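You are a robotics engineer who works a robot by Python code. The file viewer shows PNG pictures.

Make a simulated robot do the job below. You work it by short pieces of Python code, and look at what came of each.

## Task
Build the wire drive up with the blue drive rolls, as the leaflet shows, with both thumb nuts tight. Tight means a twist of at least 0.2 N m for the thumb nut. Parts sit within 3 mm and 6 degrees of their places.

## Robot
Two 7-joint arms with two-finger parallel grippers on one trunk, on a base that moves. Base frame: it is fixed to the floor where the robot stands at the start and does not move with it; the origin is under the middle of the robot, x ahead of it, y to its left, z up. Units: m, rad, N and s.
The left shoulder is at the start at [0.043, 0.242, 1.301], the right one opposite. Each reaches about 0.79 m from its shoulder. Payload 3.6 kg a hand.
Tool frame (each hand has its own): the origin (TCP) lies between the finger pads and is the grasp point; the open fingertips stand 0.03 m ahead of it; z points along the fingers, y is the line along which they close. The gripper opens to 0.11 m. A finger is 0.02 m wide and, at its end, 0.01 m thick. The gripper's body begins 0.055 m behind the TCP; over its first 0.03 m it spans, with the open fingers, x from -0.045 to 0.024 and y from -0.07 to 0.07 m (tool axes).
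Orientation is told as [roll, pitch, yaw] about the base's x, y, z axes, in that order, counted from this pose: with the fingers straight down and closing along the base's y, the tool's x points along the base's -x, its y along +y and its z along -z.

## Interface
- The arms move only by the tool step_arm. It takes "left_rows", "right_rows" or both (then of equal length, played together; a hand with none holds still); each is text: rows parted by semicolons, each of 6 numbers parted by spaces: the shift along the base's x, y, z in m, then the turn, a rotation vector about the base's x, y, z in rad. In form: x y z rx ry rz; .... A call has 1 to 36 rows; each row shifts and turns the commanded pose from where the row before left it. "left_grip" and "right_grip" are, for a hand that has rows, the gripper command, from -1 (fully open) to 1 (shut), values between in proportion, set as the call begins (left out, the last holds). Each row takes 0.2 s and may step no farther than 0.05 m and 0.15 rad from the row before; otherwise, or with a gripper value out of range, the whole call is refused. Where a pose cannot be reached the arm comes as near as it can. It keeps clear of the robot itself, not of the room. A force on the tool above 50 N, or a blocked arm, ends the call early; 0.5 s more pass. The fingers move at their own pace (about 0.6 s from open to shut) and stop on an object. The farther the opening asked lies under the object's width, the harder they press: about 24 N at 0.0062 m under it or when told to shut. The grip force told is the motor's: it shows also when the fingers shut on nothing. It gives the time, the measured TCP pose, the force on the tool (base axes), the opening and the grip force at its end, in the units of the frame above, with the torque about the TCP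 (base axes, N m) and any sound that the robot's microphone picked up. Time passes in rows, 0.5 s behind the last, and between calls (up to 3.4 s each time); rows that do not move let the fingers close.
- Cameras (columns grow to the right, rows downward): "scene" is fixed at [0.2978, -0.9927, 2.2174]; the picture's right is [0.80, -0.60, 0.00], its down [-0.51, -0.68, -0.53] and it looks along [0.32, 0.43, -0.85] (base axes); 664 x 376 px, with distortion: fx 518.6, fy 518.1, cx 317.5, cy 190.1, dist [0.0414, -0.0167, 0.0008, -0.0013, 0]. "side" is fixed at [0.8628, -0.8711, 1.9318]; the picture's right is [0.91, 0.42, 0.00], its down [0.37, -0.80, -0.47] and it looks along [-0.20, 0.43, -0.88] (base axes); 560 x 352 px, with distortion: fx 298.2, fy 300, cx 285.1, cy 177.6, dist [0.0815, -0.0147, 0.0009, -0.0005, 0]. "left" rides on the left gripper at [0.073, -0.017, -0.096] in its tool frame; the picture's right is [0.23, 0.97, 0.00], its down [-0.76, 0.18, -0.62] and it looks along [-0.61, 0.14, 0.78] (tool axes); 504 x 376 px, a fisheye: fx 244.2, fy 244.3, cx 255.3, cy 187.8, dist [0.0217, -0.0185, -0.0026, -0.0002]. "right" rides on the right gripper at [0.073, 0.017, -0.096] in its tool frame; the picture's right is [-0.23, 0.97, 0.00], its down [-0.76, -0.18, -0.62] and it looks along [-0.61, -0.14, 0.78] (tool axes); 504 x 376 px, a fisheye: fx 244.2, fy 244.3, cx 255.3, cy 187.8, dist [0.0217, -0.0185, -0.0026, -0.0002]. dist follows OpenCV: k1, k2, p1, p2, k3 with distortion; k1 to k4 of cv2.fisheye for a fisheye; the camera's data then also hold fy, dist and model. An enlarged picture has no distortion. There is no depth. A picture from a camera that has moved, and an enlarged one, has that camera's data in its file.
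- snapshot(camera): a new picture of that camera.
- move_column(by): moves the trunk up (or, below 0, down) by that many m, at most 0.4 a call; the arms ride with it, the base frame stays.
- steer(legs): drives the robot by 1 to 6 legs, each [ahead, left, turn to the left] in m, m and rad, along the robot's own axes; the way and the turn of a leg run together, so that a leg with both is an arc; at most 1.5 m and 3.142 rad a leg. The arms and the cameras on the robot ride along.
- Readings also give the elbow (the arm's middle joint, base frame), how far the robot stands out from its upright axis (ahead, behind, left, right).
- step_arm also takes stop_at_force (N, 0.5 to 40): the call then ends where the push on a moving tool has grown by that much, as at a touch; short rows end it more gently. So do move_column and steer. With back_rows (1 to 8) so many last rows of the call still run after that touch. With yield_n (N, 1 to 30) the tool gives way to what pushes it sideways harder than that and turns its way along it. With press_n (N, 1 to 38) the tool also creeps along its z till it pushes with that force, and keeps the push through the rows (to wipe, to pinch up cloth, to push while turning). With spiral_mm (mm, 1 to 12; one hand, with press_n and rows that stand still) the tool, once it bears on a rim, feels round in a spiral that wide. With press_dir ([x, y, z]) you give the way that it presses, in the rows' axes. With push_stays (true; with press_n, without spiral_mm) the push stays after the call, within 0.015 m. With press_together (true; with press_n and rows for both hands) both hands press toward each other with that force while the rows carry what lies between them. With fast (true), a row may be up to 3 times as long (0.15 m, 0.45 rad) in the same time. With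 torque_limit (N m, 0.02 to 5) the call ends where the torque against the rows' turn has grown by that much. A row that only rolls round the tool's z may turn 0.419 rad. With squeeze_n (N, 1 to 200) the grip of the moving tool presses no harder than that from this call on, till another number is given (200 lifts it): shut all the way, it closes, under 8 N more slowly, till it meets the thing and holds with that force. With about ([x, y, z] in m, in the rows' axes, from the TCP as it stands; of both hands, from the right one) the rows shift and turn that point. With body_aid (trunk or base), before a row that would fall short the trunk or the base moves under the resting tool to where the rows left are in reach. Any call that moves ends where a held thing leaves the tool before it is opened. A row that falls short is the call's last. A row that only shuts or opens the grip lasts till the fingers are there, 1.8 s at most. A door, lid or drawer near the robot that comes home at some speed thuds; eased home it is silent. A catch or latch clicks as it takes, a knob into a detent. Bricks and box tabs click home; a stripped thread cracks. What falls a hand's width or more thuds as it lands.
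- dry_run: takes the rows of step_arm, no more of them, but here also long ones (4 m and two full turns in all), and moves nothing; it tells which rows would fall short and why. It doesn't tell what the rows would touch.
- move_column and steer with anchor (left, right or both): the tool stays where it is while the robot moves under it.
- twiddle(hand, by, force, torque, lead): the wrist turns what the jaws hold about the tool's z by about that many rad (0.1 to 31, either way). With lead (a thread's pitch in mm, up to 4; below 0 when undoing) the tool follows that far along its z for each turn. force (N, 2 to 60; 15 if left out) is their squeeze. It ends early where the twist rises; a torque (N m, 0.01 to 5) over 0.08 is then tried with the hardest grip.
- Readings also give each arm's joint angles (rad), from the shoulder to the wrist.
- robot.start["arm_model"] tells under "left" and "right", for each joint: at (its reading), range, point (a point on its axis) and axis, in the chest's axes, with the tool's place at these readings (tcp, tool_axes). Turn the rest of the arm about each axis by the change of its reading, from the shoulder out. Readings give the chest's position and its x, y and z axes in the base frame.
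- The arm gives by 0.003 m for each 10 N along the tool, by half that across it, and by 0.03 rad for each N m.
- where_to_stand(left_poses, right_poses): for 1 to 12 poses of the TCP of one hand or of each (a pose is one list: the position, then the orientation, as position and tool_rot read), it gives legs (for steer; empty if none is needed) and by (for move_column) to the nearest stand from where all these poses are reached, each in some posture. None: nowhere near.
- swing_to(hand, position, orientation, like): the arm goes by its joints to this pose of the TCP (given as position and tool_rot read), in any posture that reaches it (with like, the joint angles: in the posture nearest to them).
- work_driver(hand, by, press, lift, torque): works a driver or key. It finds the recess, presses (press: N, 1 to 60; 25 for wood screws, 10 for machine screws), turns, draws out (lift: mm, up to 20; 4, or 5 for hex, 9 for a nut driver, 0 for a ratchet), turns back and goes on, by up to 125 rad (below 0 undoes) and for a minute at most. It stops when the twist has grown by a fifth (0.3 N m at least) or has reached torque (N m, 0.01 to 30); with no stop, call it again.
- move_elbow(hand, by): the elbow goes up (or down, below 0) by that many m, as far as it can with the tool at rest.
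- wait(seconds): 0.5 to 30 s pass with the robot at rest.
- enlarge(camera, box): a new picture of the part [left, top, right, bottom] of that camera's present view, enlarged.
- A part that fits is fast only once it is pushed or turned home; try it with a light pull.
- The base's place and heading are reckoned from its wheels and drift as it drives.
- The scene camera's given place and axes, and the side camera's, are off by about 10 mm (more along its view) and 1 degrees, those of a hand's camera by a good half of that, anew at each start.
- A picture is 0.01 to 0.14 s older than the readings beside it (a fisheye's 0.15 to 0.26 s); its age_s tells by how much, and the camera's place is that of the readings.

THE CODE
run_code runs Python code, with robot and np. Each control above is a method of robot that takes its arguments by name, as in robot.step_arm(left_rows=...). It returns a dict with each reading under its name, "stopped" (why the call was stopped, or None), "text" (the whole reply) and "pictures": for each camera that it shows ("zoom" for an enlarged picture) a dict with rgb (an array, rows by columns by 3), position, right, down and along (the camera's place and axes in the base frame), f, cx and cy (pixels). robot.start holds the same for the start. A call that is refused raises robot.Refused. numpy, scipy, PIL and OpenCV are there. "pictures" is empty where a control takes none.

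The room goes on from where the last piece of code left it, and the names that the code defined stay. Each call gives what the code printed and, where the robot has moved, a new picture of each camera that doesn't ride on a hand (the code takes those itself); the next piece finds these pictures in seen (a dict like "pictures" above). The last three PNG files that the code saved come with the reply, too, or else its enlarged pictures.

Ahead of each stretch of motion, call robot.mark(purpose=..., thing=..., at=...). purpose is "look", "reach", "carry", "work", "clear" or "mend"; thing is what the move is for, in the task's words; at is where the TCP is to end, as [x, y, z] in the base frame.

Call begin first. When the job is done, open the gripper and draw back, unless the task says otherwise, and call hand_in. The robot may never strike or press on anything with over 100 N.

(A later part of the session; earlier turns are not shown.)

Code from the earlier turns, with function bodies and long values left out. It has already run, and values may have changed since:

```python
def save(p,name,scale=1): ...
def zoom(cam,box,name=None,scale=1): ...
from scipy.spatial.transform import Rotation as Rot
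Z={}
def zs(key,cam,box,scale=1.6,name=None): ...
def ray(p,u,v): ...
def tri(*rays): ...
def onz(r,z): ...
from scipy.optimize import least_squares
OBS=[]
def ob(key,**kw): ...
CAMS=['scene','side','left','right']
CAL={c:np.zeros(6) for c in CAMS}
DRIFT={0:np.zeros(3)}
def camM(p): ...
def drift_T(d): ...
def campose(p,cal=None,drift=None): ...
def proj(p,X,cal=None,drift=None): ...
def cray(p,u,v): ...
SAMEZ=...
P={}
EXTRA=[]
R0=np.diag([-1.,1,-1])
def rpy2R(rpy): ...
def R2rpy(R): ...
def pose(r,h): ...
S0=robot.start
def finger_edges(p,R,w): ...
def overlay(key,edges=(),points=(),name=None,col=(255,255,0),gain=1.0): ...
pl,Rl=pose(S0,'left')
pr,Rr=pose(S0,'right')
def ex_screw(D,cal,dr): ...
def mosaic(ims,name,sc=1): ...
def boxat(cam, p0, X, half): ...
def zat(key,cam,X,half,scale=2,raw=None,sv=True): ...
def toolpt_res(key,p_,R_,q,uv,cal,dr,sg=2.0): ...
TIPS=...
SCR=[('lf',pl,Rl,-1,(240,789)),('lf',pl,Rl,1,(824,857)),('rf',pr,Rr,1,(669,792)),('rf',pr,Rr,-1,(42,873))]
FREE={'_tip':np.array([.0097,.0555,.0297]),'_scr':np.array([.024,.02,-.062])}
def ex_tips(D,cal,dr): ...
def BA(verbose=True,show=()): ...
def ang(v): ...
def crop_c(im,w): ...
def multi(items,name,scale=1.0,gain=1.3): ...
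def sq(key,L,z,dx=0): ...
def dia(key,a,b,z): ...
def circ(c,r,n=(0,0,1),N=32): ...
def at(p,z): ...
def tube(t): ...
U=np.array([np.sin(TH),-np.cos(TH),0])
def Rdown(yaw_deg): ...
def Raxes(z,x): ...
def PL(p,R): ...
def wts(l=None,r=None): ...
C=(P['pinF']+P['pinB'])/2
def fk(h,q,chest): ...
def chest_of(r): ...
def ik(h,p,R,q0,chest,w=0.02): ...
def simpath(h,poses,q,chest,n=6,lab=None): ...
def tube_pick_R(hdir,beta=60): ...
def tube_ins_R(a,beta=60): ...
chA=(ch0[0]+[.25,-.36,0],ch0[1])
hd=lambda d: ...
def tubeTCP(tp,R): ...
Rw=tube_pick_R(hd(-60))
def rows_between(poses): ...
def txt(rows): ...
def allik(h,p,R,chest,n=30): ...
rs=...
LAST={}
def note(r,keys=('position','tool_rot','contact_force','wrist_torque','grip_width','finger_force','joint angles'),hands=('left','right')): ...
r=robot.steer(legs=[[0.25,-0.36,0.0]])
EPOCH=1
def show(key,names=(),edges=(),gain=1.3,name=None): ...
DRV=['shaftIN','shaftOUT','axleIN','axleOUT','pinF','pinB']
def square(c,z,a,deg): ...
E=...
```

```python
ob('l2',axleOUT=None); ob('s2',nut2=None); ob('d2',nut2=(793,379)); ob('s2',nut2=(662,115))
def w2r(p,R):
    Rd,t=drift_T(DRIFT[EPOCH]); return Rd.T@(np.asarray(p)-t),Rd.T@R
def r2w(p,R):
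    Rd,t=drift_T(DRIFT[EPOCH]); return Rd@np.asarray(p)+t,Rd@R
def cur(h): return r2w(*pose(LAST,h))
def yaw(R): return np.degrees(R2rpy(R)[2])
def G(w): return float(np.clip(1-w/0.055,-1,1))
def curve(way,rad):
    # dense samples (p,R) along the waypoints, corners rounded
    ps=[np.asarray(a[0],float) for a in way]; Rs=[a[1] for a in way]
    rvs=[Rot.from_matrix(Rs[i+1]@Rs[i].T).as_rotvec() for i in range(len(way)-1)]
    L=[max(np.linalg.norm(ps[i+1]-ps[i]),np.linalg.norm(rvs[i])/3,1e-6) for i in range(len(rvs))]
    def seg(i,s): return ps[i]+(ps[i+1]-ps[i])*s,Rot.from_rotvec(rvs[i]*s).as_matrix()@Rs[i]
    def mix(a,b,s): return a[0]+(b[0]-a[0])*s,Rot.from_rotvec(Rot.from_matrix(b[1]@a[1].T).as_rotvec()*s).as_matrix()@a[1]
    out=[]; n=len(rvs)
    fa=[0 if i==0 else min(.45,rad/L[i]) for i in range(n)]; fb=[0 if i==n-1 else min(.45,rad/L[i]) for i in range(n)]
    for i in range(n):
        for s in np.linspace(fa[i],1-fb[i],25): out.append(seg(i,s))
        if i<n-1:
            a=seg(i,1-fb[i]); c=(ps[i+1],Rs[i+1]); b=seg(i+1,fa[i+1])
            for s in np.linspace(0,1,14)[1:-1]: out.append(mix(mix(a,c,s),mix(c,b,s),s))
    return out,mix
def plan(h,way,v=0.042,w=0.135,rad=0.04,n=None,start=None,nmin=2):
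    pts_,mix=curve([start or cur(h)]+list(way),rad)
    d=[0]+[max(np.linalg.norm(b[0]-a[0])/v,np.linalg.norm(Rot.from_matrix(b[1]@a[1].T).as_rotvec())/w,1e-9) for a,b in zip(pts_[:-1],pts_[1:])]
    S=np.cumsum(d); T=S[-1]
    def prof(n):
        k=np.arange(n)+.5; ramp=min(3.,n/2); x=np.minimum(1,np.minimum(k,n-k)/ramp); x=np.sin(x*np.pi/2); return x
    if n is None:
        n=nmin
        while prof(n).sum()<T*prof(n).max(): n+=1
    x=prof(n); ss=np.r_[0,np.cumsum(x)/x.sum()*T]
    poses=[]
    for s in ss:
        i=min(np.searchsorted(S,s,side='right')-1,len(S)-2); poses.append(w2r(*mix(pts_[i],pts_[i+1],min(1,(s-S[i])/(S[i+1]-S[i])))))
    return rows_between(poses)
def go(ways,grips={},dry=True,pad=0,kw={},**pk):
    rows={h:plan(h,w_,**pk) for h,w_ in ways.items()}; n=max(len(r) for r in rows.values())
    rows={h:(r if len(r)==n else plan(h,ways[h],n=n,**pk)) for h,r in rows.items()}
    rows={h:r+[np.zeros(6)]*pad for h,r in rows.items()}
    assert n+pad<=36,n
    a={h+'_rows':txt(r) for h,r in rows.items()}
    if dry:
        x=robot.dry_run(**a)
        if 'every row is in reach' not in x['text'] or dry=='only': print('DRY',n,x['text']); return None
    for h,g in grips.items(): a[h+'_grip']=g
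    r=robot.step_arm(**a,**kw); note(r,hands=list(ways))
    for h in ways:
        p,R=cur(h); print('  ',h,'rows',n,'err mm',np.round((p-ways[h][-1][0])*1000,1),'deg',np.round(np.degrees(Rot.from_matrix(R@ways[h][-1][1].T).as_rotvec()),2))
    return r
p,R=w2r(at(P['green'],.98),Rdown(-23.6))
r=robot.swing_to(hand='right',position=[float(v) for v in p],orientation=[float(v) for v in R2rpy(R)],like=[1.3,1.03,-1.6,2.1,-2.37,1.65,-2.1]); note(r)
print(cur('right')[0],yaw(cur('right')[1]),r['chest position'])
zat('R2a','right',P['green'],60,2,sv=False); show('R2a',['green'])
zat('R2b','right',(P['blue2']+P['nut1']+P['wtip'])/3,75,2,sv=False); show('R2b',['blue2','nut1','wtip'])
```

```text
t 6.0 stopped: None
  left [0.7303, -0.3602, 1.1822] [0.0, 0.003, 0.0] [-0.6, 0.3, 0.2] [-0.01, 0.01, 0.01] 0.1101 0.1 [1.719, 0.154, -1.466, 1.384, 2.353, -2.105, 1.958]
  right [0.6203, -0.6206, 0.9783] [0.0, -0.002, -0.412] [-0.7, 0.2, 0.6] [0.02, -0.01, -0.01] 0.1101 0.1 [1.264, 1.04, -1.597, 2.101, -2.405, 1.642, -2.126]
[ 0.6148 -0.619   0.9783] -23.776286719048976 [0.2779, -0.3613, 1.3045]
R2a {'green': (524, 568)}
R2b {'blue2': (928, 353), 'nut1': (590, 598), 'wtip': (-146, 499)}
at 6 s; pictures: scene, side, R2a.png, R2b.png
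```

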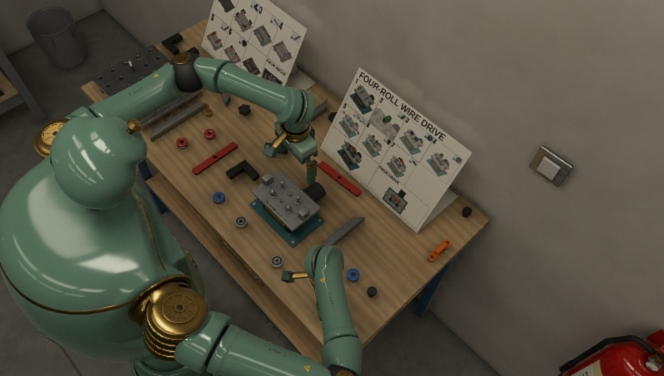

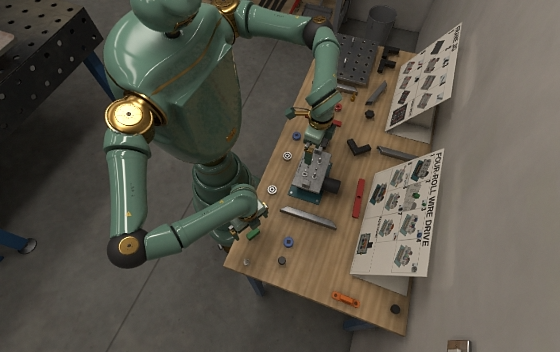

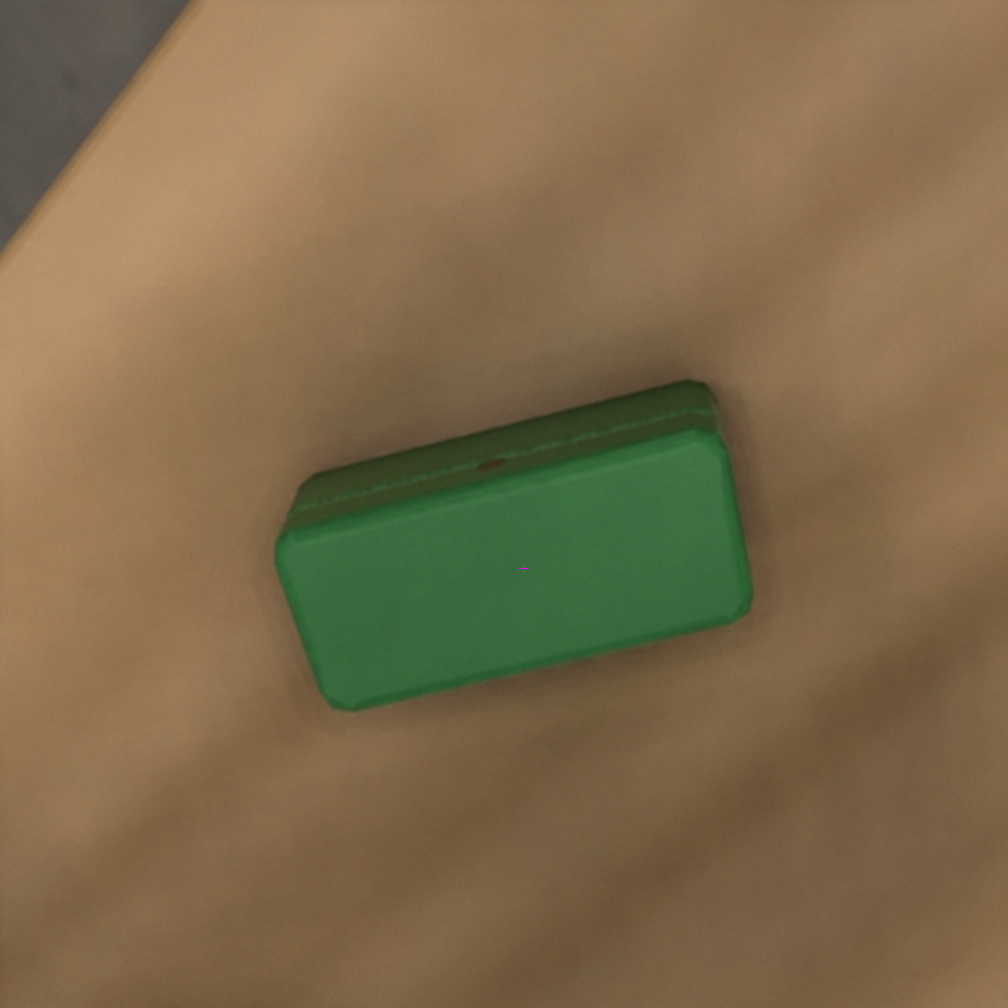

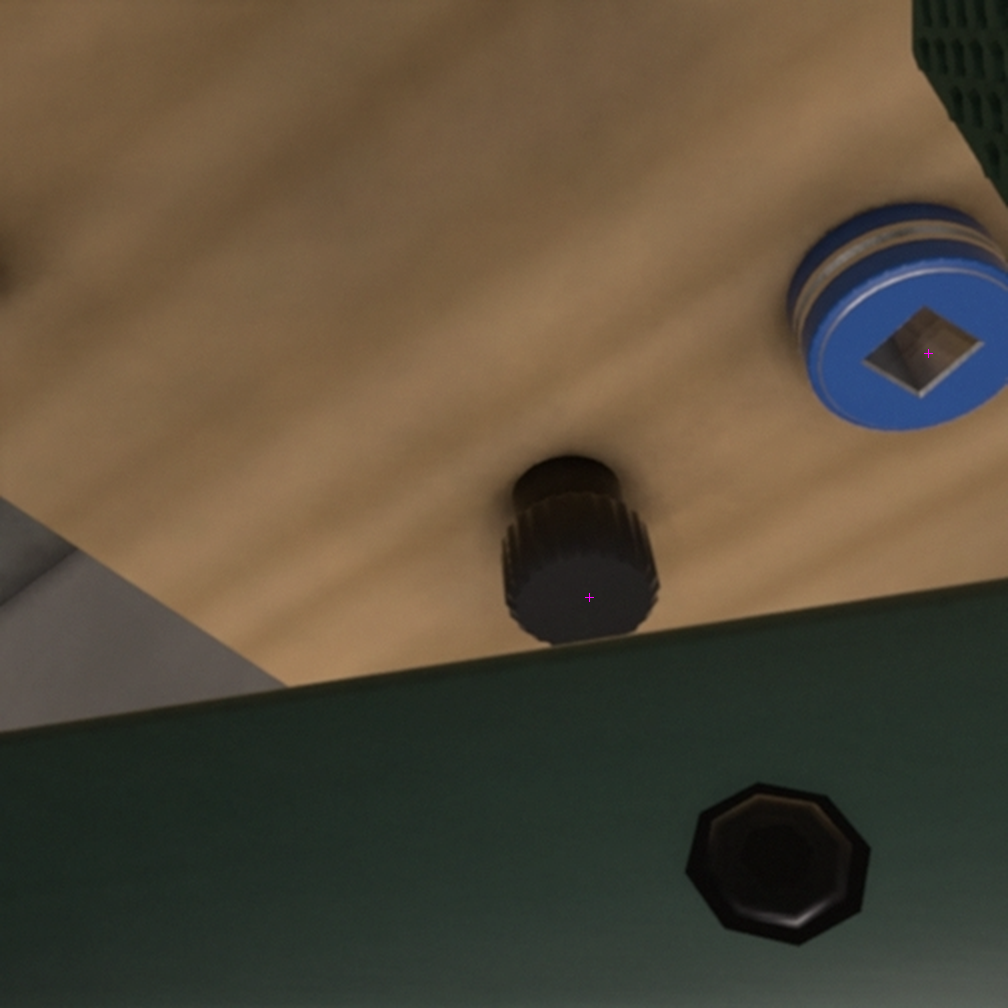

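```python
def camtool(p,r,h):
    t,R=pose(r,h); return (np.array(p['position'])-t)@R, R.T@camM(p)
for k,r_,h in(('l1',S0,'left'),('r1',S0,'right'),('R2a',LAST,'right')):
    a,M=camtool(Z[k],r_,h); print(k,a,M.T.ravel())
x=robot.snapshot(camera='left'); a,M=camtool(x['pictures']['left'],LAST,'left'); print(a,M.T.ravel())
print(x['text'], x.keys())
for k,t in(('L1a',[0.7314,-0.3602,1.1809]),('R1a',[0.536,-0.7427,1.1895])): print(k,(np.array(Z[k]['position'])-t)*[-1,1,-1])
for h in('left','right'): print(fk(h,LAST[h+'_joint angles'],chest_of(LAST))[0],LAST[h+'_position'])
```

```text
l1 [ 0.0729 -0.0157 -0.096 ] [ 0.2251  0.9743  0.0009 -0.7606  0.1763 -0.6248 -0.6089  0.1399  0.7808]
r1 [ 0.0731  0.0177 -0.0947] [-0.229   0.9734 -0.001  -0.7603 -0.1795 -0.6243 -0.6078 -0.1422  0.7812]
R2a [ 0.0728  0.0172 -0.0943] [-0.2272  0.9739 -0.0009 -0.7617 -0.1782 -0.623  -0.6069 -0.1409  0.7822]
[ 0.0739 -0.0162 -0.0949] [ 0.226   0.9741  0.0001 -0.7603  0.1764 -0.6251 -0.609   0.1412  0.7805]
taken dict_keys(['stopped', 'text', 'taken', 'pictures'])
L1a [ 0.074  -0.0168 -0.0973]
R1a [ 0.0739  0.0168 -0.0957]
[ 0.7291 -0.3608  1.1826] [0.7303, -0.3602, 1.1822]
[ 0.6196 -0.6205  0.9801] [0.6203, -0.6206, 0.9783]
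at 6 s; pictures: none, as the robot has not moved
```

```python
MOUNT={}
for h,s in(('left',1),('right',-1)):
    al=np.array([-0.6082,0.1412*s,0.7811]);al/=np.linalg.norm(al); rt=np.array([al[1],-al[0],0]);rt/=np.linalg.norm(rt)
    MOUNT[h]=[np.array([0.0734,-0.0169*s,-0.0955]),np.array([rt,np.cross(al,rt),al]).T]
MS=[]
def tcp_from_cam(p,h):
    R=camM(p)@MOUNT[h][1].T; return np.array(p['position'])-R@MOUNT[h][0],R
CUR={}
def refresh(h):
    p=robot.snapshot(camera=h)['pictures'][h]; CUR[h]=p
    if h+'_position' in LAST:
        a,M=camtool(p,LAST,h); MS.append((h,a))
def cur(h): return r2w(*tcp_from_cam(CUR[h],h))
_note=note
def note(r,hands=('left','right')):
    _note(r,hands=hands)
    for h in('left','right'): refresh(h)
    return r
refresh('left');refresh('right')
a,b=tcp_from_cam(Z['l1'],'left'); pl[:]=a; Rl[:]=b
a,b=tcp_from_cam(Z['r1'],'right'); pr[:]=a; Rr[:]=b
ob('R2b',blue2=(923,352),nut1=(582,600))
# green: edges of the top face
def line_int(a,b,c,d):
    l1=np.cross([*a,1],[*b,1]); l2=np.cross([*c,1],[*d,1]); x=np.cross(l1,l2); return x[:2]/x[2]
e=[((300,531),(690,429)),((725,455),(751,590)),((735,621),(360,711)),((321,690),(277,560))]
cs=[line_int(*e[i],*e[(i+1)%4]) for i in range(4)]
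gc=line_int(cs[0],cs[2],cs[1],cs[3]); ob('R2a',green=tuple(gc))
BA(2,show=['green','blue2','nut1','blue1','pinF','pinB','_tip'])
sq('R2a',cs,P['green'][2]-.0008)
print(cur('right')[0],cur('left')[0])
```

```text
cost 67.8 396
scene [ 0.0022 -0.0098  0.0009  0.0049  0.0113 -0.0063] [0.0018 0.0017 0.0014 0.0012 0.0012 0.001 ]
side [-0.0006  0.0024 -0.012  -0.0023 -0.0004 -0.011 ] [0.002  0.0017 0.0013 0.0014 0.0017 0.001 ]
left [-0.0014 -0.0001  0.0023  0.0025  0.0087  0.0043] [0.0002 0.0004 0.001  0.0014 0.0009 0.0008]
right [ 0.0086  0.003   0.0106 -0.0084  0.0008  0.003 ] [0.0002 0.0004 0.0009 0.001  0.0011 0.0011]
drift 1 [-0.0032 -0.0003 -0.0033]
_tip [0.0099 0.0569 0.0297] [0.0001 0.0004 0.0005]
blue1 [ 0.5772 -0.1511  0.8782] [0.0006 0.0004 0.0011]
blue2 [ 0.7465 -0.5921  0.8782] [0.0008 0.0007 0.0011]
green [ 0.6154 -0.62    0.8799] [0.0007 0.0007 0.001 ]
nut1 [ 0.7546 -0.6626  0.8875] [0.0008 0.0008 0.001 ]
pinB [ 0.7303 -0.3116  0.9572] [0.0006 0.0006 0.0011]
pinF [ 0.6981 -0.3151  0.9572] [0.0006 0.0005 0.0011]
R2a [ 0.6159 -0.6203  0.8791] ang -23.36 [np.float64(-23.1), np.float64(-113.3), np.float64(155.5), np.float64(66.9)] [np.float64(21.0), np.float64(49.9), np.float64(20.9), np.float64(49.4)]
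[ 0.6165 -0.6204  0.977 ] [ 0.7264 -0.3599  1.1817]
at 6 s; pictures: none, as the robot has not moved
```

```python
zt=0.860
gp=at((P['green']+[0.6159,-0.6203,0])/2,zt+.035)
robot.mark(purpose='reach',thing='green wire guide',at=[float(v) for v in w2r(gp,R0)[0]])
go({'right':[(at(gp,.93),Rdown(-23.4)),(gp,Rdown(-23.4))],'left':[(at(P['blue1'],1.06)+[.02,-.03,0],Rdown(-3.5)),(at(P['blue1'],.965),Rdown(-4.3))]},{'right':G(.068),'left':G(.058)})
zat('R3','right',P['green'],80,2,sv=False); show('R3',['green'],finger_edges(*cur('right'),LAST['right_grip_width']))
zat('L2','left',P['blue1'],50,2,sv=False); show('L2',['blue1'])
```

```text
t 8.8 stopped: None
  right [0.6188, -0.6188, 0.8983] [0.001, -0.001, -0.404] [-0.1, -0.1, -0.1] [0.03, 0.0, 0.01] 0.0676 0.0 [1.129, 0.962, -1.674, 1.944, -2.464, 1.435, -2.065]
  left [0.5804, -0.1503, 0.9652] [0.002, -0.004, -0.068] [0.9, -0.5, 0.2] [-0.01, -0.05, 0.01] 0.0579 0.1 [1.105, 0.942, -1.518, 2.225, 1.635, -1.761, 1.778]
  + left joints allow a turn about the tool's z of [4.712, -1.222]
  + right joints allow a turn about the tool's z of [5.411, -1.396]
   right rows 11 err mm [-0.2  0.1  2.1] deg [ 0.16  0.15 -0.02]
   left rows 11 err mm [-0.9 -0.1  0.4] deg [-0.   -0.11  0.29]
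R3 {'green': (526, 539)}
L2 {'blue1': (510, 544)}
at 9 s; pictures: scene, side, R3.png, L2.png
```

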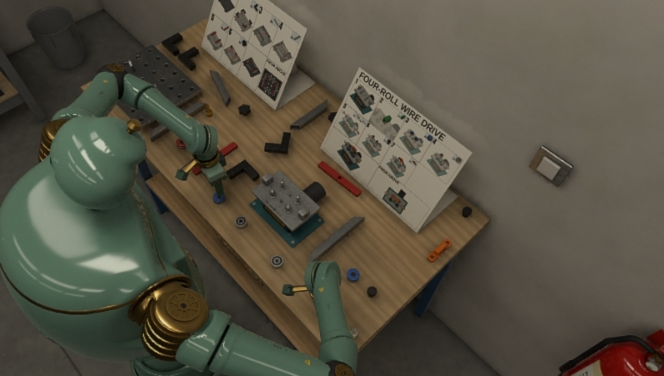

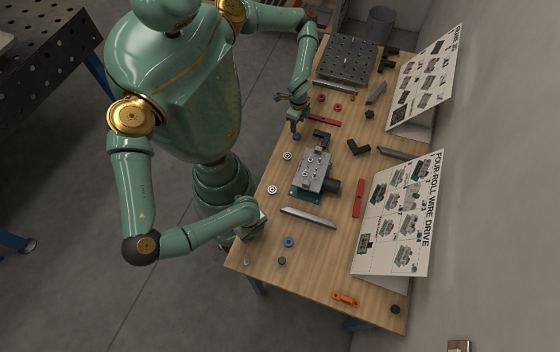

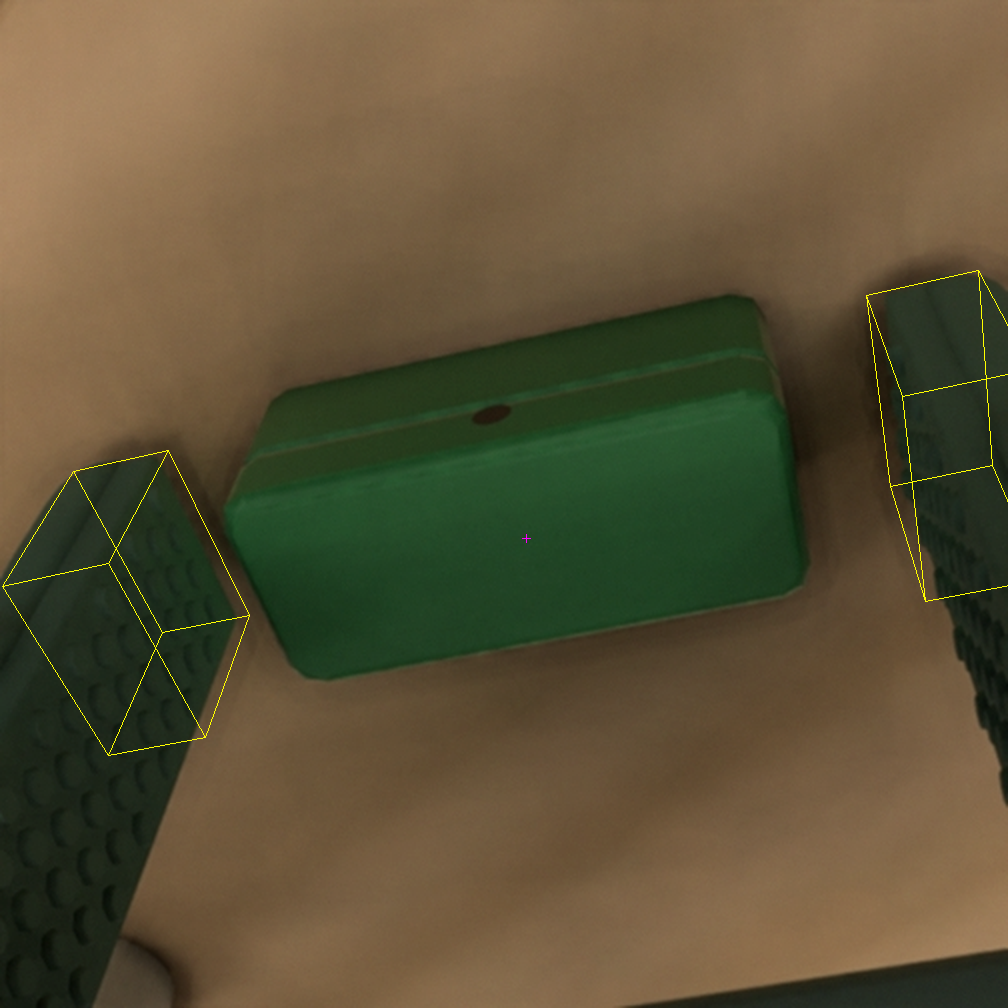

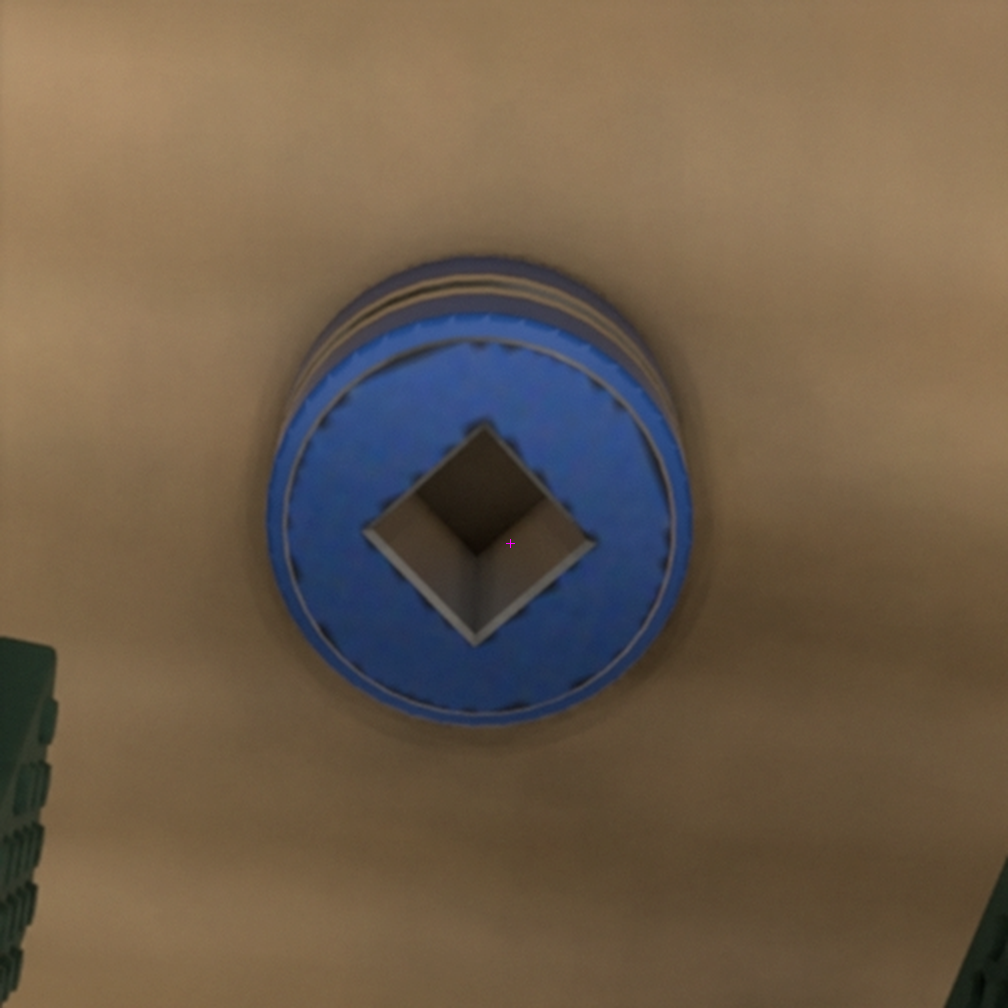

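```python
def quad(cs): return tuple(line_int(cs[0],cs[2],cs[1],cs[3]))
cb=[(484,422),(598,543),(475,648),(361,531)]
ob('L2',blue1=quad(cb))
e=[((260,484),(720,392)),((785,425),(808,560)),((785,597),(335,681)),((292,660),(230,535))]
cg=[line_int(*e[i],*e[(i+1)%4]) for i in range(4)]; ob('R3',green=quad(cg))
TIPW=[]
p_,R_=cur('right'); Z['R3']['tool']=tcp_from_cam(Z['R3'],'right')
def tp(key,h,w,sx,sy,uv): TIPW.append((key,h,w,sx,sy,uv))
tp('R3','right',.0676,1,-1,(157,455)); tp('R3','right',.0676,-1,-1,(238,616)); tp('R3','right',.0676,1,1,(884,291))
tp('L2','left',.0579,1,-1,(56,648))
def proj_tool(key,h,q,cal=None):
    # project a point given in the tool frame
    p=Z[key]; c=(cal or CAL)[h]; M=MOUNT[h][1]; o=MOUNT[h][0]+M@c[:3]; M=M@Rot.from_rotvec(c[3:]).as_matrix()
    x=(np.asarray(q)-o)@M; s=p['scale']
    return np.stack([(p['cx']+p['f']*x[...,0]/x[...,2]+.5)*s-.5,(p['cy']+p['f']*x[...,1]/x[...,2]+.5)*s-.5],-1)
def ex_tipw(D,cal,dr):
    t=D['_tip']; return np.concatenate([(proj_tool(k,h,[t[0]*sx,sy*(t[1]-.05505+w/2),t[2]],cal)-uv)/2.5 for k,h,w,sx,sy,uv in TIPW])
def ex_tips(D,cal,dr):
    t=D['_tip']; s=D['_scr']; r=[(t-[.0097,.056,.0297])/[.0005,.001,.0005],(s-[.0245,.02,-.062])/[.001,.02,.01]]
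    for k,p_,R_,sx,sy,uv in TIPS: r.append((proj_tool(k,Z[k]['cam'],t*[sx,sy,1],cal)-uv)/2.5)
    for k,p_,R_,sy,uv in SCR: r.append((proj_tool(k,Z[k]['cam'],s*[1,sy,1],cal)-uv)/2.5)
    return np.concatenate(r)
EXTRA[:]=[ex_screw,ex_tips,ex_tipw]
BA(2,show=['green','blue2','nut1','blue1','pinF','pinB','_tip'])
print(ex_tipw(P,CAL,DRIFT)); print(ex_tips(P,CAL,DRIFT))
for k in('L1a','L1b','R1a','R2a','R2b','R3','L2'):
    print(k,[(o[1],np.round(proj(Z[k],P[o[1]])-o[2:],1).tolist()) for o in OBS if o[0]==k])
sq('L2',cb,P['blue1'][2]); sq('R3',cg,P['green'][2]-.0008); print(cur('right')[0],yaw(cur('right')[1]))
```

```text
cost 83.8 408
scene [ 0.0013 -0.0125  0.0032  0.0031  0.0115 -0.0074] [0.0017 0.0017 0.0013 0.0011 0.0011 0.001 ]
side [ 0.0027  0.0013 -0.0102 -0.0029 -0.0033 -0.0111] [0.0018 0.0016 0.0013 0.0014 0.0016 0.001 ]
left [-0.0012  0.0001  0.0034  0.0055  0.0079  0.0025] [0.0002 0.0004 0.0007 0.0011 0.0009 0.0008]
right [ 0.0083  0.0029  0.0115 -0.0087  0.0018  0.0027] [0.0002 0.0004 0.0007 0.0009 0.001  0.0011]
drift 1 [-0.0035  0.0008 -0.0032]
_tip [0.0098 0.0565 0.0297] [0.0001 0.0002 0.0005]
blue1 [ 0.5766 -0.1516  0.8782] [0.0005 0.0004 0.0009]
blue2 [ 0.7463 -0.5914  0.8782] [0.0008 0.0007 0.0009]
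green [ 0.6153 -0.6194  0.8802] [0.0007 0.0007 0.0008]
nut1 [ 0.7545 -0.6616  0.8872] [0.0008 0.0008 0.0008]
pinB [ 0.7298 -0.311   0.9568] [0.0006 0.0005 0.0008]
pinF [ 0.6978 -0.3146  0.9568] [0.0006 0.0005 0.0008]
  res L2 blue1 [13.8644  1.2348]
  res l2 blue2 [ 3.1127 -0.0462]
[-1.6144  0.0163 -1.3091  0.6813  0.9379  0.9275  0.212   0.0681]
[ 0.2365  0.4591  0.0501 -0.9503  0.2914 -0.3141  0.4233 -0.6418 -0.0769 -0.5004  0.1777  0.9653 -0.9345  2.2716  0.2754 -0.2606  0.8168 -0.4688
 -0.4339 -0.185  -0.567  -1.1479 -0.0524 -0.4945  1.0944  0.0837 -0.3542  0.3578  0.4795 -0.0028]
L1a [('shaftIN', [-0.3, -1.2]), ('shaftOUT', [0.3, -1.7]), ('axleIN', [-1.5, -0.3]), ('axleOUT', [-1.0, -0.6]), ('pinF', [-0.3, 0.2]), ('pinB', [-0.2, -0.1]), ('colIN', [-1.6, 0.8]), ('colOUT', [0.3, 0.3]), ('colaIN', [-0.3, 0.1]), ('colaOUT', [-0.7, 0.7])]
L1b [('bear2', [0.3, -0.5]), ('bear1', [0.1, -1.0])]
R1a [('wtip', [0.4, 0.0]), ('green', [-0.1, 0.5])]
R2a [('green', [-1.5, -0.5])]
R2b [('blue2', [1.0, 2.0]), ('nut1', [3.2, 0.3])]
R3 [('green', [1.4, -1.8])]
L2 [('blue1', [13.9, 1.2])]
L2 [ 0.5768 -0.1527  0.8782] ang -38.76 [np.float64(52.1), np.float64(-38.7), np.float64(-129.0), np.float64(140.6)] [np.float64(14.1), np.float64(14.2), np.float64(14.3), np.float64(14.0)]
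R3 [ 0.6156 -0.6201  0.8794] ang -23.78 [np.float64(-23.6), np.float64(-113.8), np.float64(157.3), np.float64(65.7)] [np.float64(21.7), np.float64(50.1), np.float64(22.2), np.float64(50.4)]
[ 0.6152 -0.6191  0.8971] -23.413539894918603
at 9 s; pictures: none, as the robot has not moved
```

```python
POFF={}
def grp(p): return (p['cam'],)+tuple(np.round(p['position'],4)) if p['cam'] in('left','right') else None
_campose0=campose
def campose(p,cal=None,drift=None):
    o,M=_campose0(p,cal,drift)
    if cal is None: o=o+POFF.get(grp(p),0)
    return o,M
def cur(h):
    p=CUR[h]; a,R=r2w(*tcp_from_cam(p,h)); return a+POFF.get((h,)+tuple(np.round(p['position'],4)),0),R
SIGP=0.0006
def BA(verbose=True,show=()):
    cnt={}
    for o in OBS: cnt[o[1]]=cnt.get(o[1],0)+1
    names=sorted({n for n in cnt if cnt[n]>=2}|set(FREE))
    eps=[e for e in DRIFT if e!=0]
    x0=np.concatenate([CAL[c] for c in CAMS]+[DRIFT[e] for e in eps]+[P[n] if n in P else tri(*[cray(Z[o[0]],o[2],o[3]) for o in OBS if o[1]==n])[0] for n in names])
    obs=[o for o in OBS if o[1] in names]; n0=24+3*len(eps); X0=x0[n0:].reshape(-1,3)
    GR={}
    for o in obs: GR.setdefault(grp(Z[o[0]]) or Z[o[0]]['cam'],[]).append(o)
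    GD={}
    for g,L in GR.items():
        p=Z[L[0][0]]; o_,M=campose(p); ii=np.array([names.index(o[1]) for o in L]); ps=[Z[o[0]] for o in L]
        fs=np.array([q['f']*q['scale'] for q in ps]); xy=np.array([[((o[2]+.5)/q['scale']-.5-q['cx'])/q['f'],((o[3]+.5)/q['scale']-.5-q['cy'])/q['f']] for o,q in zip(L,ps)])
        q=(X0[ii]-o_)@M; sg=np.sqrt((1.0/fs)**2+(0.0002/q[:,2])**2)
        GD[g]=(p,ii,xy,sg,L,fs)
    sz=np.array([(names.index(a),names.index(b)) for a,b in SAMEZ if a in names and b in names])
    def un(x): return {c:x[6*i:6*i+6] for i,c in enumerate(CAMS)},{0:np.zeros(3),**{e:x[24+3*i:27+3*i] for i,e in enumerate(eps)}},x[n0:].reshape(-1,3)
    def f(x,keep=False):
        cal,dr,X=un(x); r=[]
        for g,(p,ii,xy,sg,L,fs) in GD.items():
            o_,M=_campose0(p,cal,dr); q=(X[ii]-o_)@M; pr_=q[:,:2]/q[:,2:]; e=((pr_-xy)/sg[:,None]).ravel()
            if isinstance(g,tuple):
                J=np.zeros((len(ii),2,3)); J[:,0,0]=J[:,1,1]=1; J[:,:,2]=-pr_; J=-(J/(q[:,2]*sg)[:,None,None]).reshape(-1,3)
                t=-np.linalg.solve(J.T@J+np.eye(3)/SIGP**2,J.T@e); e=e+J@t; r.append(t/SIGP)
                if keep: POFF[g]=M@t
            r.append(e)
            if keep and verbose:
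                for o,ee,s_,f_ in zip(L,e.reshape(-1,2),sg,fs):
                    if np.linalg.norm(ee)>2.7: print('  res',o[0],o[1],np.round(ee*s_*f_,1))
        for c in CAMS: r.append(cal[c]/(np.array([.007,.007,.014,.012,.012,.012])*(0.55 if c in('left','right') else 1)))
        for e in eps: r.append(dr[e]/np.array([.01,.01,.02]))
        r.append((X[sz[:,0],2]-X[sz[:,1],2])/0.0003)
        D=dict(zip(names,X))
        for e in EXTRA: r.append(np.atleast_1d(e(D,cal,dr)))
        return np.concatenate(r)
    s=least_squares(f,x0,loss='soft_l1',f_scale=2,x_scale=0.01,max_nfev=15,ftol=1e-5)
    cal,dr,X=un(s.x); CAL.update(cal); DRIFT.update(dr); P.update(dict(zip(names,X))); f(s.x,True)
    cov=np.linalg.inv(s.jac.T@s.jac); sd=np.sqrt(np.diag(cov))
    if verbose:
        print('cost',round(s.cost,1),len(s.fun),'drift',[DRIFT[e] for e in eps])
        if verbose==3:
            for i,c in enumerate(CAMS): print(c,CAL[c],sd[6*i:6*i+6])
        for i,n in enumerate(names):
            if verbose is True or n in show: print(n,X[i],np.round(sd[n0+3*i:n0+3*i+3]*1000,1))
def ex_screw(D,cal,dr):
    la,lb,ra,rb=(D['LsA']-pl)@Rl,(D['LsB']-pl)@Rl,(D['RsA']-pr)@Rr,(D['RsB']-pr)@Rr
    return np.r_[(la+lb-ra-rb)/2/.0009,(la-lb-ra+rb)/.0005,(la[0]+lb[0]+ra[0]+rb[0])/4/.0005,(la[1:]-lb[1:])/.0005]
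EXTRA[:]=[ex_screw,ex_tips,ex_tipw]
BA(3,show=['green','blue2','nut1','blue1','pinF','pinB','_tip'])
for g,t in POFF.items(): print(g[0],np.round(g[1:],3),np.round(t*1000,1))
p,R=cur('right'); print('green in tool',(P['green']-p)@R)
ZERO='0 0 0 0 0 0'
def grip(h,g,n=2,**kw):
    return note(robot.step_arm(**{h+'_rows':'; '.join([ZERO]*n),h+'_grip':g},**kw),hands=[h])
grip('right',1,1)
zat('R4','right',P['green'],80,2,sv=False); show('R4',['green'])
```

```text
cost 64.9 429 drift [array([-0.0036,  0.0014, -0.0045])]
scene [-0.0008 -0.0081  0.0053  0.0059  0.013  -0.0062] [0.0021 0.0023 0.002  0.0015 0.0014 0.0012]
side [-0.0017  0.0018 -0.008  -0.0027  0.0008 -0.0106] [0.0022 0.0019 0.0018 0.0015 0.002  0.0014]
left [-0.0011 -0.0002  0.0042  0.0029  0.0073  0.0049] [0.0002 0.0004 0.0008 0.0018 0.0011 0.001 ]
right [ 0.0082  0.0028  0.0123 -0.008   0.0025  0.003 ] [0.0002 0.0004 0.0008 0.0016 0.0016 0.0012]
_tip [0.0098 0.0561 0.0297] [0.1 0.2 0.5]
blue1 [ 0.5776 -0.151   0.8775] [0.8 0.6 1.1]
blue2 [ 0.7461 -0.591   0.8776] [1.1 1.  1.1]
green [ 0.6152 -0.6187  0.8792] [0.9 1.  1.1]
nut1 [ 0.7541 -0.6613  0.8869] [1.1 1.1 1.1]
pinB [ 0.73   -0.3111  0.9563] [0.9 0.7 1. ]
pinF [ 0.698  -0.3146  0.9563] [0.8 0.7 1. ]
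left [ 0.403 -0.016  1.278] [ 0.3 -0.1 -0.3]
right [ 0.208 -0.365  1.284] [-0.   0.1  0. ]
left [ 0.657 -0.377  1.278] [-0.6 -1.3 -0.2]
right [ 0.462 -0.726  1.285] [ 0.2 -0.2 -0.1]
right [ 0.56  -0.576  1.072] [0.1 0.2 0.5]
left [ 0.504 -0.163  1.061] [0.2 0.6 0.1]
right [ 0.559 -0.576  0.993] [ 0.1  0.4 -0.1]
green in tool [-0.0009 -0.0006  0.0177]
t 9.9 stopped: None
  right [0.6187, -0.6186, 0.8979] [0.001, 0.001, -0.404] [0.6, 0.9, 0.2] [-0.03, -0.02, 0.01] 0.0491 24.2 [1.127, 0.962, -1.676, 1.943, -2.464, 1.435, -2.065]
  + left_mean force [-0.14, 0.12, 0.17]
  + right_mean force [-0.34, -0.17, 0.06]
  + right joints allow a turn about the tool's z of [5.411, -1.396]
R4 {'green': (528, 540)}
at 10 s; pictures: scene, side, R4.png
```

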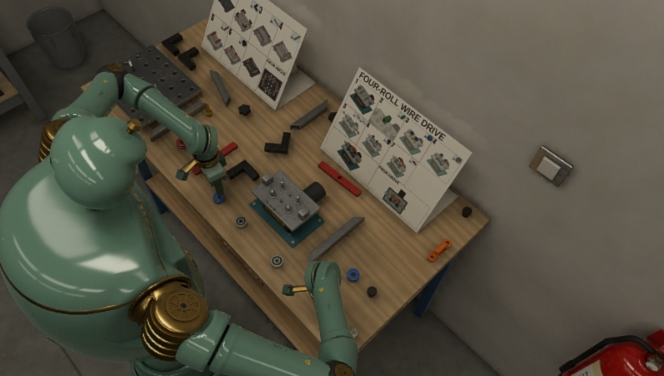

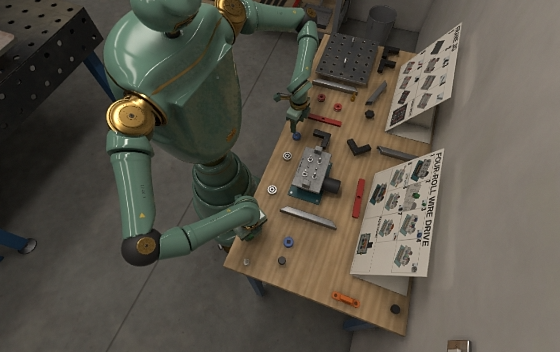

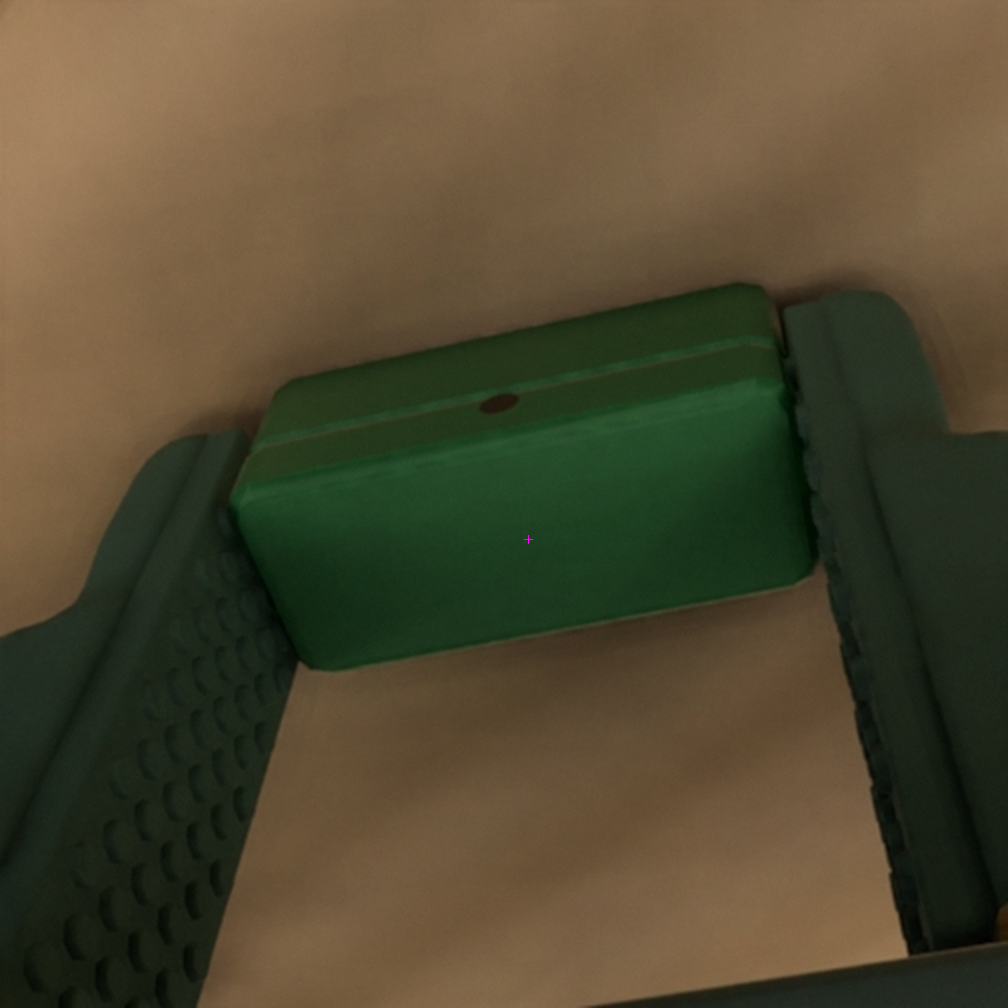

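```python
def tool_ray(key,u,v):
    p=Z[key]; h=p['cam']; c=CAL[h]; M=MOUNT[h][1]; o=MOUNT[h][0]+M@c[:3]; M=M@Rot.from_rotvec(c[3:]).as_matrix(); s=p['scale']
    d=M@np.array([((u+.5)/s-.5-p['cx'])/p['f'],((v+.5)/s-.5-p['cy'])/p['f'],1]); return o,d/np.linalg.norm(d)
def tsq(key,cs,z):
    q=np.array([onz(tool_ray(key,*a),z) for a in cs]); e=[q[(i+1)%4]-q[i] for i in range(4)]
    a=np.degrees(np.angle(sum(np.linalg.norm(v)*np.exp(4j*np.arctan2(v[1],v[0])) for v in e))/4)
    print('in tool',q.mean(0),round(a,2),[round(np.linalg.norm(v)*1000,1) for v in e]); return q.mean(0),a
e=[((265,474),(725,381)),((792,415),(816,550)),((792,587),(342,671)),((298,650),(236,525))]
cg4=[line_int(*e[i],*e[(i+1)%4]) for i in range(4)]
gin,ga=tsq('R4',cg4,.0185); tsq('R3',cg,.0185)
print('front bottom edge',[onz(tool_ray('R4',*a),.0372) for a in((295,379),(735,284))],'wire hole',onz(tool_ray('R4',499,404),.0235))
C=(P['pinF']+P['pinB'])/2; THd=ang(P['shaftIN']+P['axleIN']-P['shaftOUT']-P['axleOUT'])-90; print(C,THd)
p0,R_=cur('right'); Rg=Rdown(THd-90)
tgt=at(C,1.02)-Rg@[gin[0],gin[1],0]
robot.mark(purpose='carry',thing='green wire guide',at=[float(v) for v in w2r(at(tgt,.982),R0)[0]])
go({'right':[(at(p0,.97),R_),(at(p0*.55+tgt*.45,1.055),Rdown(-55)),(at(tgt,1.055),Rg),(tgt,Rg)]})
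zat('R5','right',at(C,.965),85,2,sv=False); show('R5',DRV)
```

```text
in tool [-0.0011 -0.0003  0.0185] 0.2 [np.float64(21.8), np.float64(50.1), np.float64(22.1), np.float64(50.3)]
in tool [-0.0013 -0.0011  0.0185] 0.35 [np.float64(21.8), np.float64(50.1), np.float64(22.2), np.float64(50.4)]
front bottom edge [array([ 0.0102, -0.0217,  0.0372]), array([0.0099, 0.0219, 0.0372])] wire hole [ 0.0095 -0.0002  0.0235]
[ 0.714  -0.3129  0.9563] 6.2738759230294505
t 12.1 stopped: stopped in row 9 (right hand): the held thing left the tool; the commanded pose is now the measured one
  right [0.6681, -0.4676, 1.0526] [-0.009, -0.001, -0.99] [-0.8, -0.9, 0.4] [0.05, -0.02, -0.02] 0.0 15.9 [1.412, 0.539, -1.489, 1.883, -2.398, 1.96, -1.459]
  + right joints allow a turn about the tool's z of [4.712, -1.745]
  + heard thud
  + stopped in row 9 (right hand) the held thing left the tool; the commanded pose is now the measured one
   right rows 13 err mm [ -50.2 -155.3   31.9] deg [-0.1   0.36 26.66]
R5 {'shaftIN': (567, -387), 'shaftOUT': (213, 478), 'axleIN': (795, -216), 'axleOUT': (370, 544), 'pinF': (281, 248), 'pinB': (420, 317)}
at 12 s; pictures: scene, side, R5.png
```

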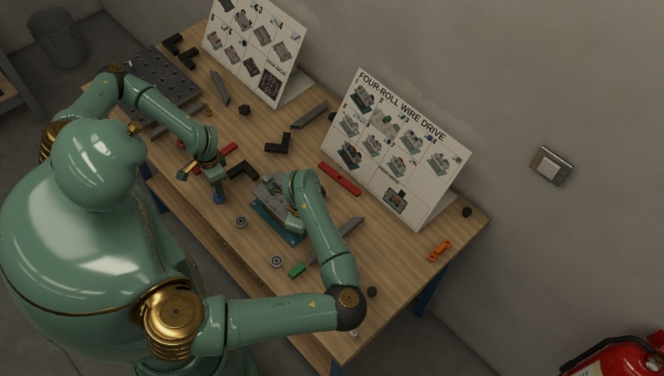

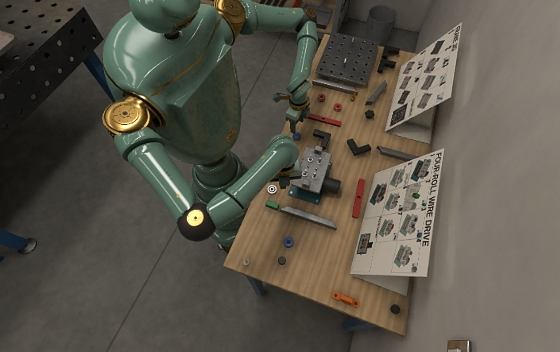

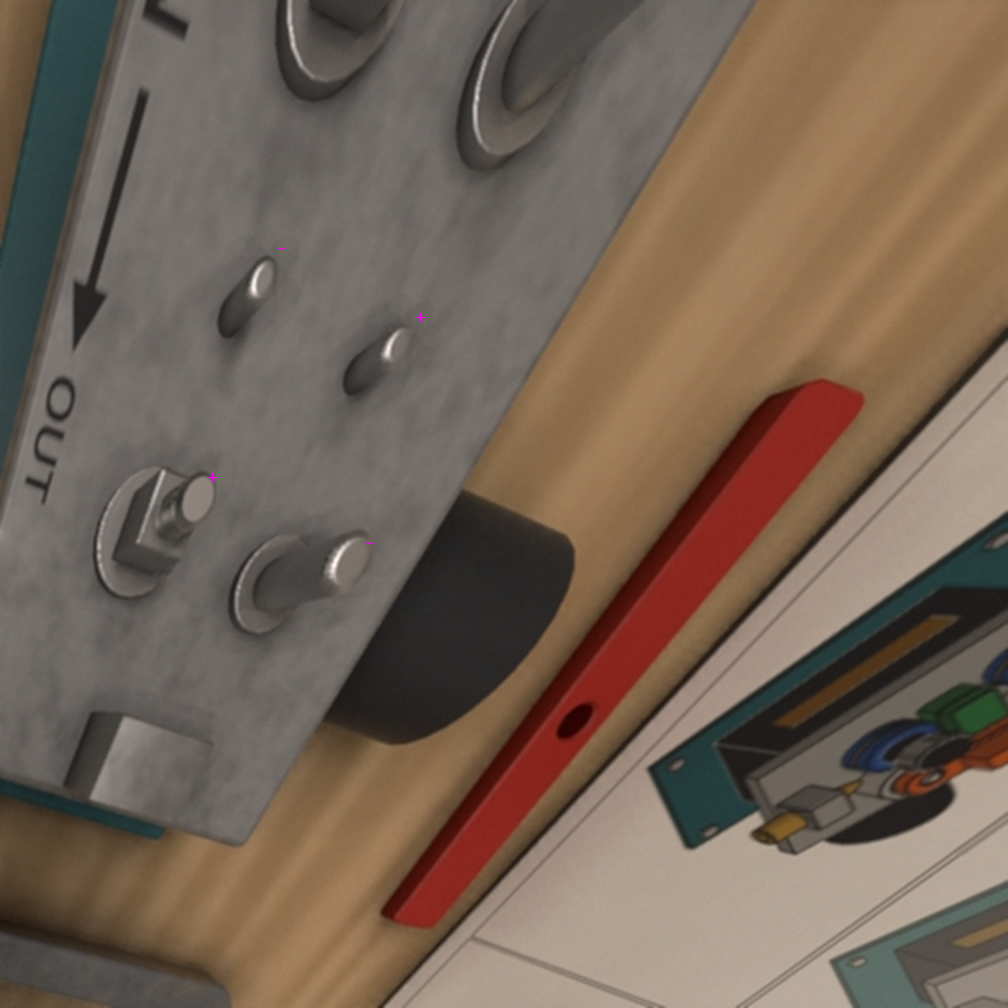

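```python
print(LAST['text'])
zs('m1','scene',[262,240,332,295],1.6); show('m1',['bear2'])
zs('m2','side',[255,178,310,225],1.8); show('m2',['bear2'])
refresh('right'); print(cur('right')[0],yaw(cur('right')[1]),CUR['right']['age_s']); save(CUR['right'],'c.png',2)
```

```text
time: 12.1
left_position: [0.5791, -0.1525, 0.9656]
left_tool_rot: [0.003, -0.005, -0.068]
left_contact_force: [0.0, -0.8, 0.0]
left_wrist_torque: [0.03, -0.02, 0.04]
left_grip_width: 0.0579
left_finger_force: 0.0
left_joint angles: [1.11, 0.942, -1.517, 2.229, 1.641, -1.765, 1.784]
left_elbow: [0.478, 0.1169, 1.1991]
right_position: [0.6681, -0.4676, 1.0526]
right_tool_rot: [-0.009, -0.001, -0.99]
right_contact_force: [-0.8, -0.9, 0.4]
right_wrist_torque: [0.05, -0.02, -0.02]
right_grip_width: 0.0
right_finger_force: 15.9
right_joint angles: [1.412, 0.539, -1.489, 1.883, -2.398, 1.96, -1.459]
right_elbow: [0.5743, -0.7359, 1.2398]
right joints allow a turn about the tool's z of: [4.712, -1.745]
trunk travel left (down, up): [-0.416, 0.347]
robot x, y, heading: [0.2537, -0.3598, -0.003]
stands out: [0.474, 0.31, 0.539, 0.439]
chest position: [0.278, -0.3624, 1.302]
chest axes: [[0.998, -0.0014, -0.0636], [0.0015, 1.0, 0.0015], [0.0636, -0.0016, 0.998]]
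heard: thud
stopped in row 9 (right hand): the held thing left the tool; the commanded pose is now the measured one
m1 {'bear2': (310, 226)}
m2 {'bear2': (362, 152)}
[ 0.6641 -0.467   1.0519] -57.06857899030273 0.159
at 12 s; pictures: m1.png, m2.png, c.png
```

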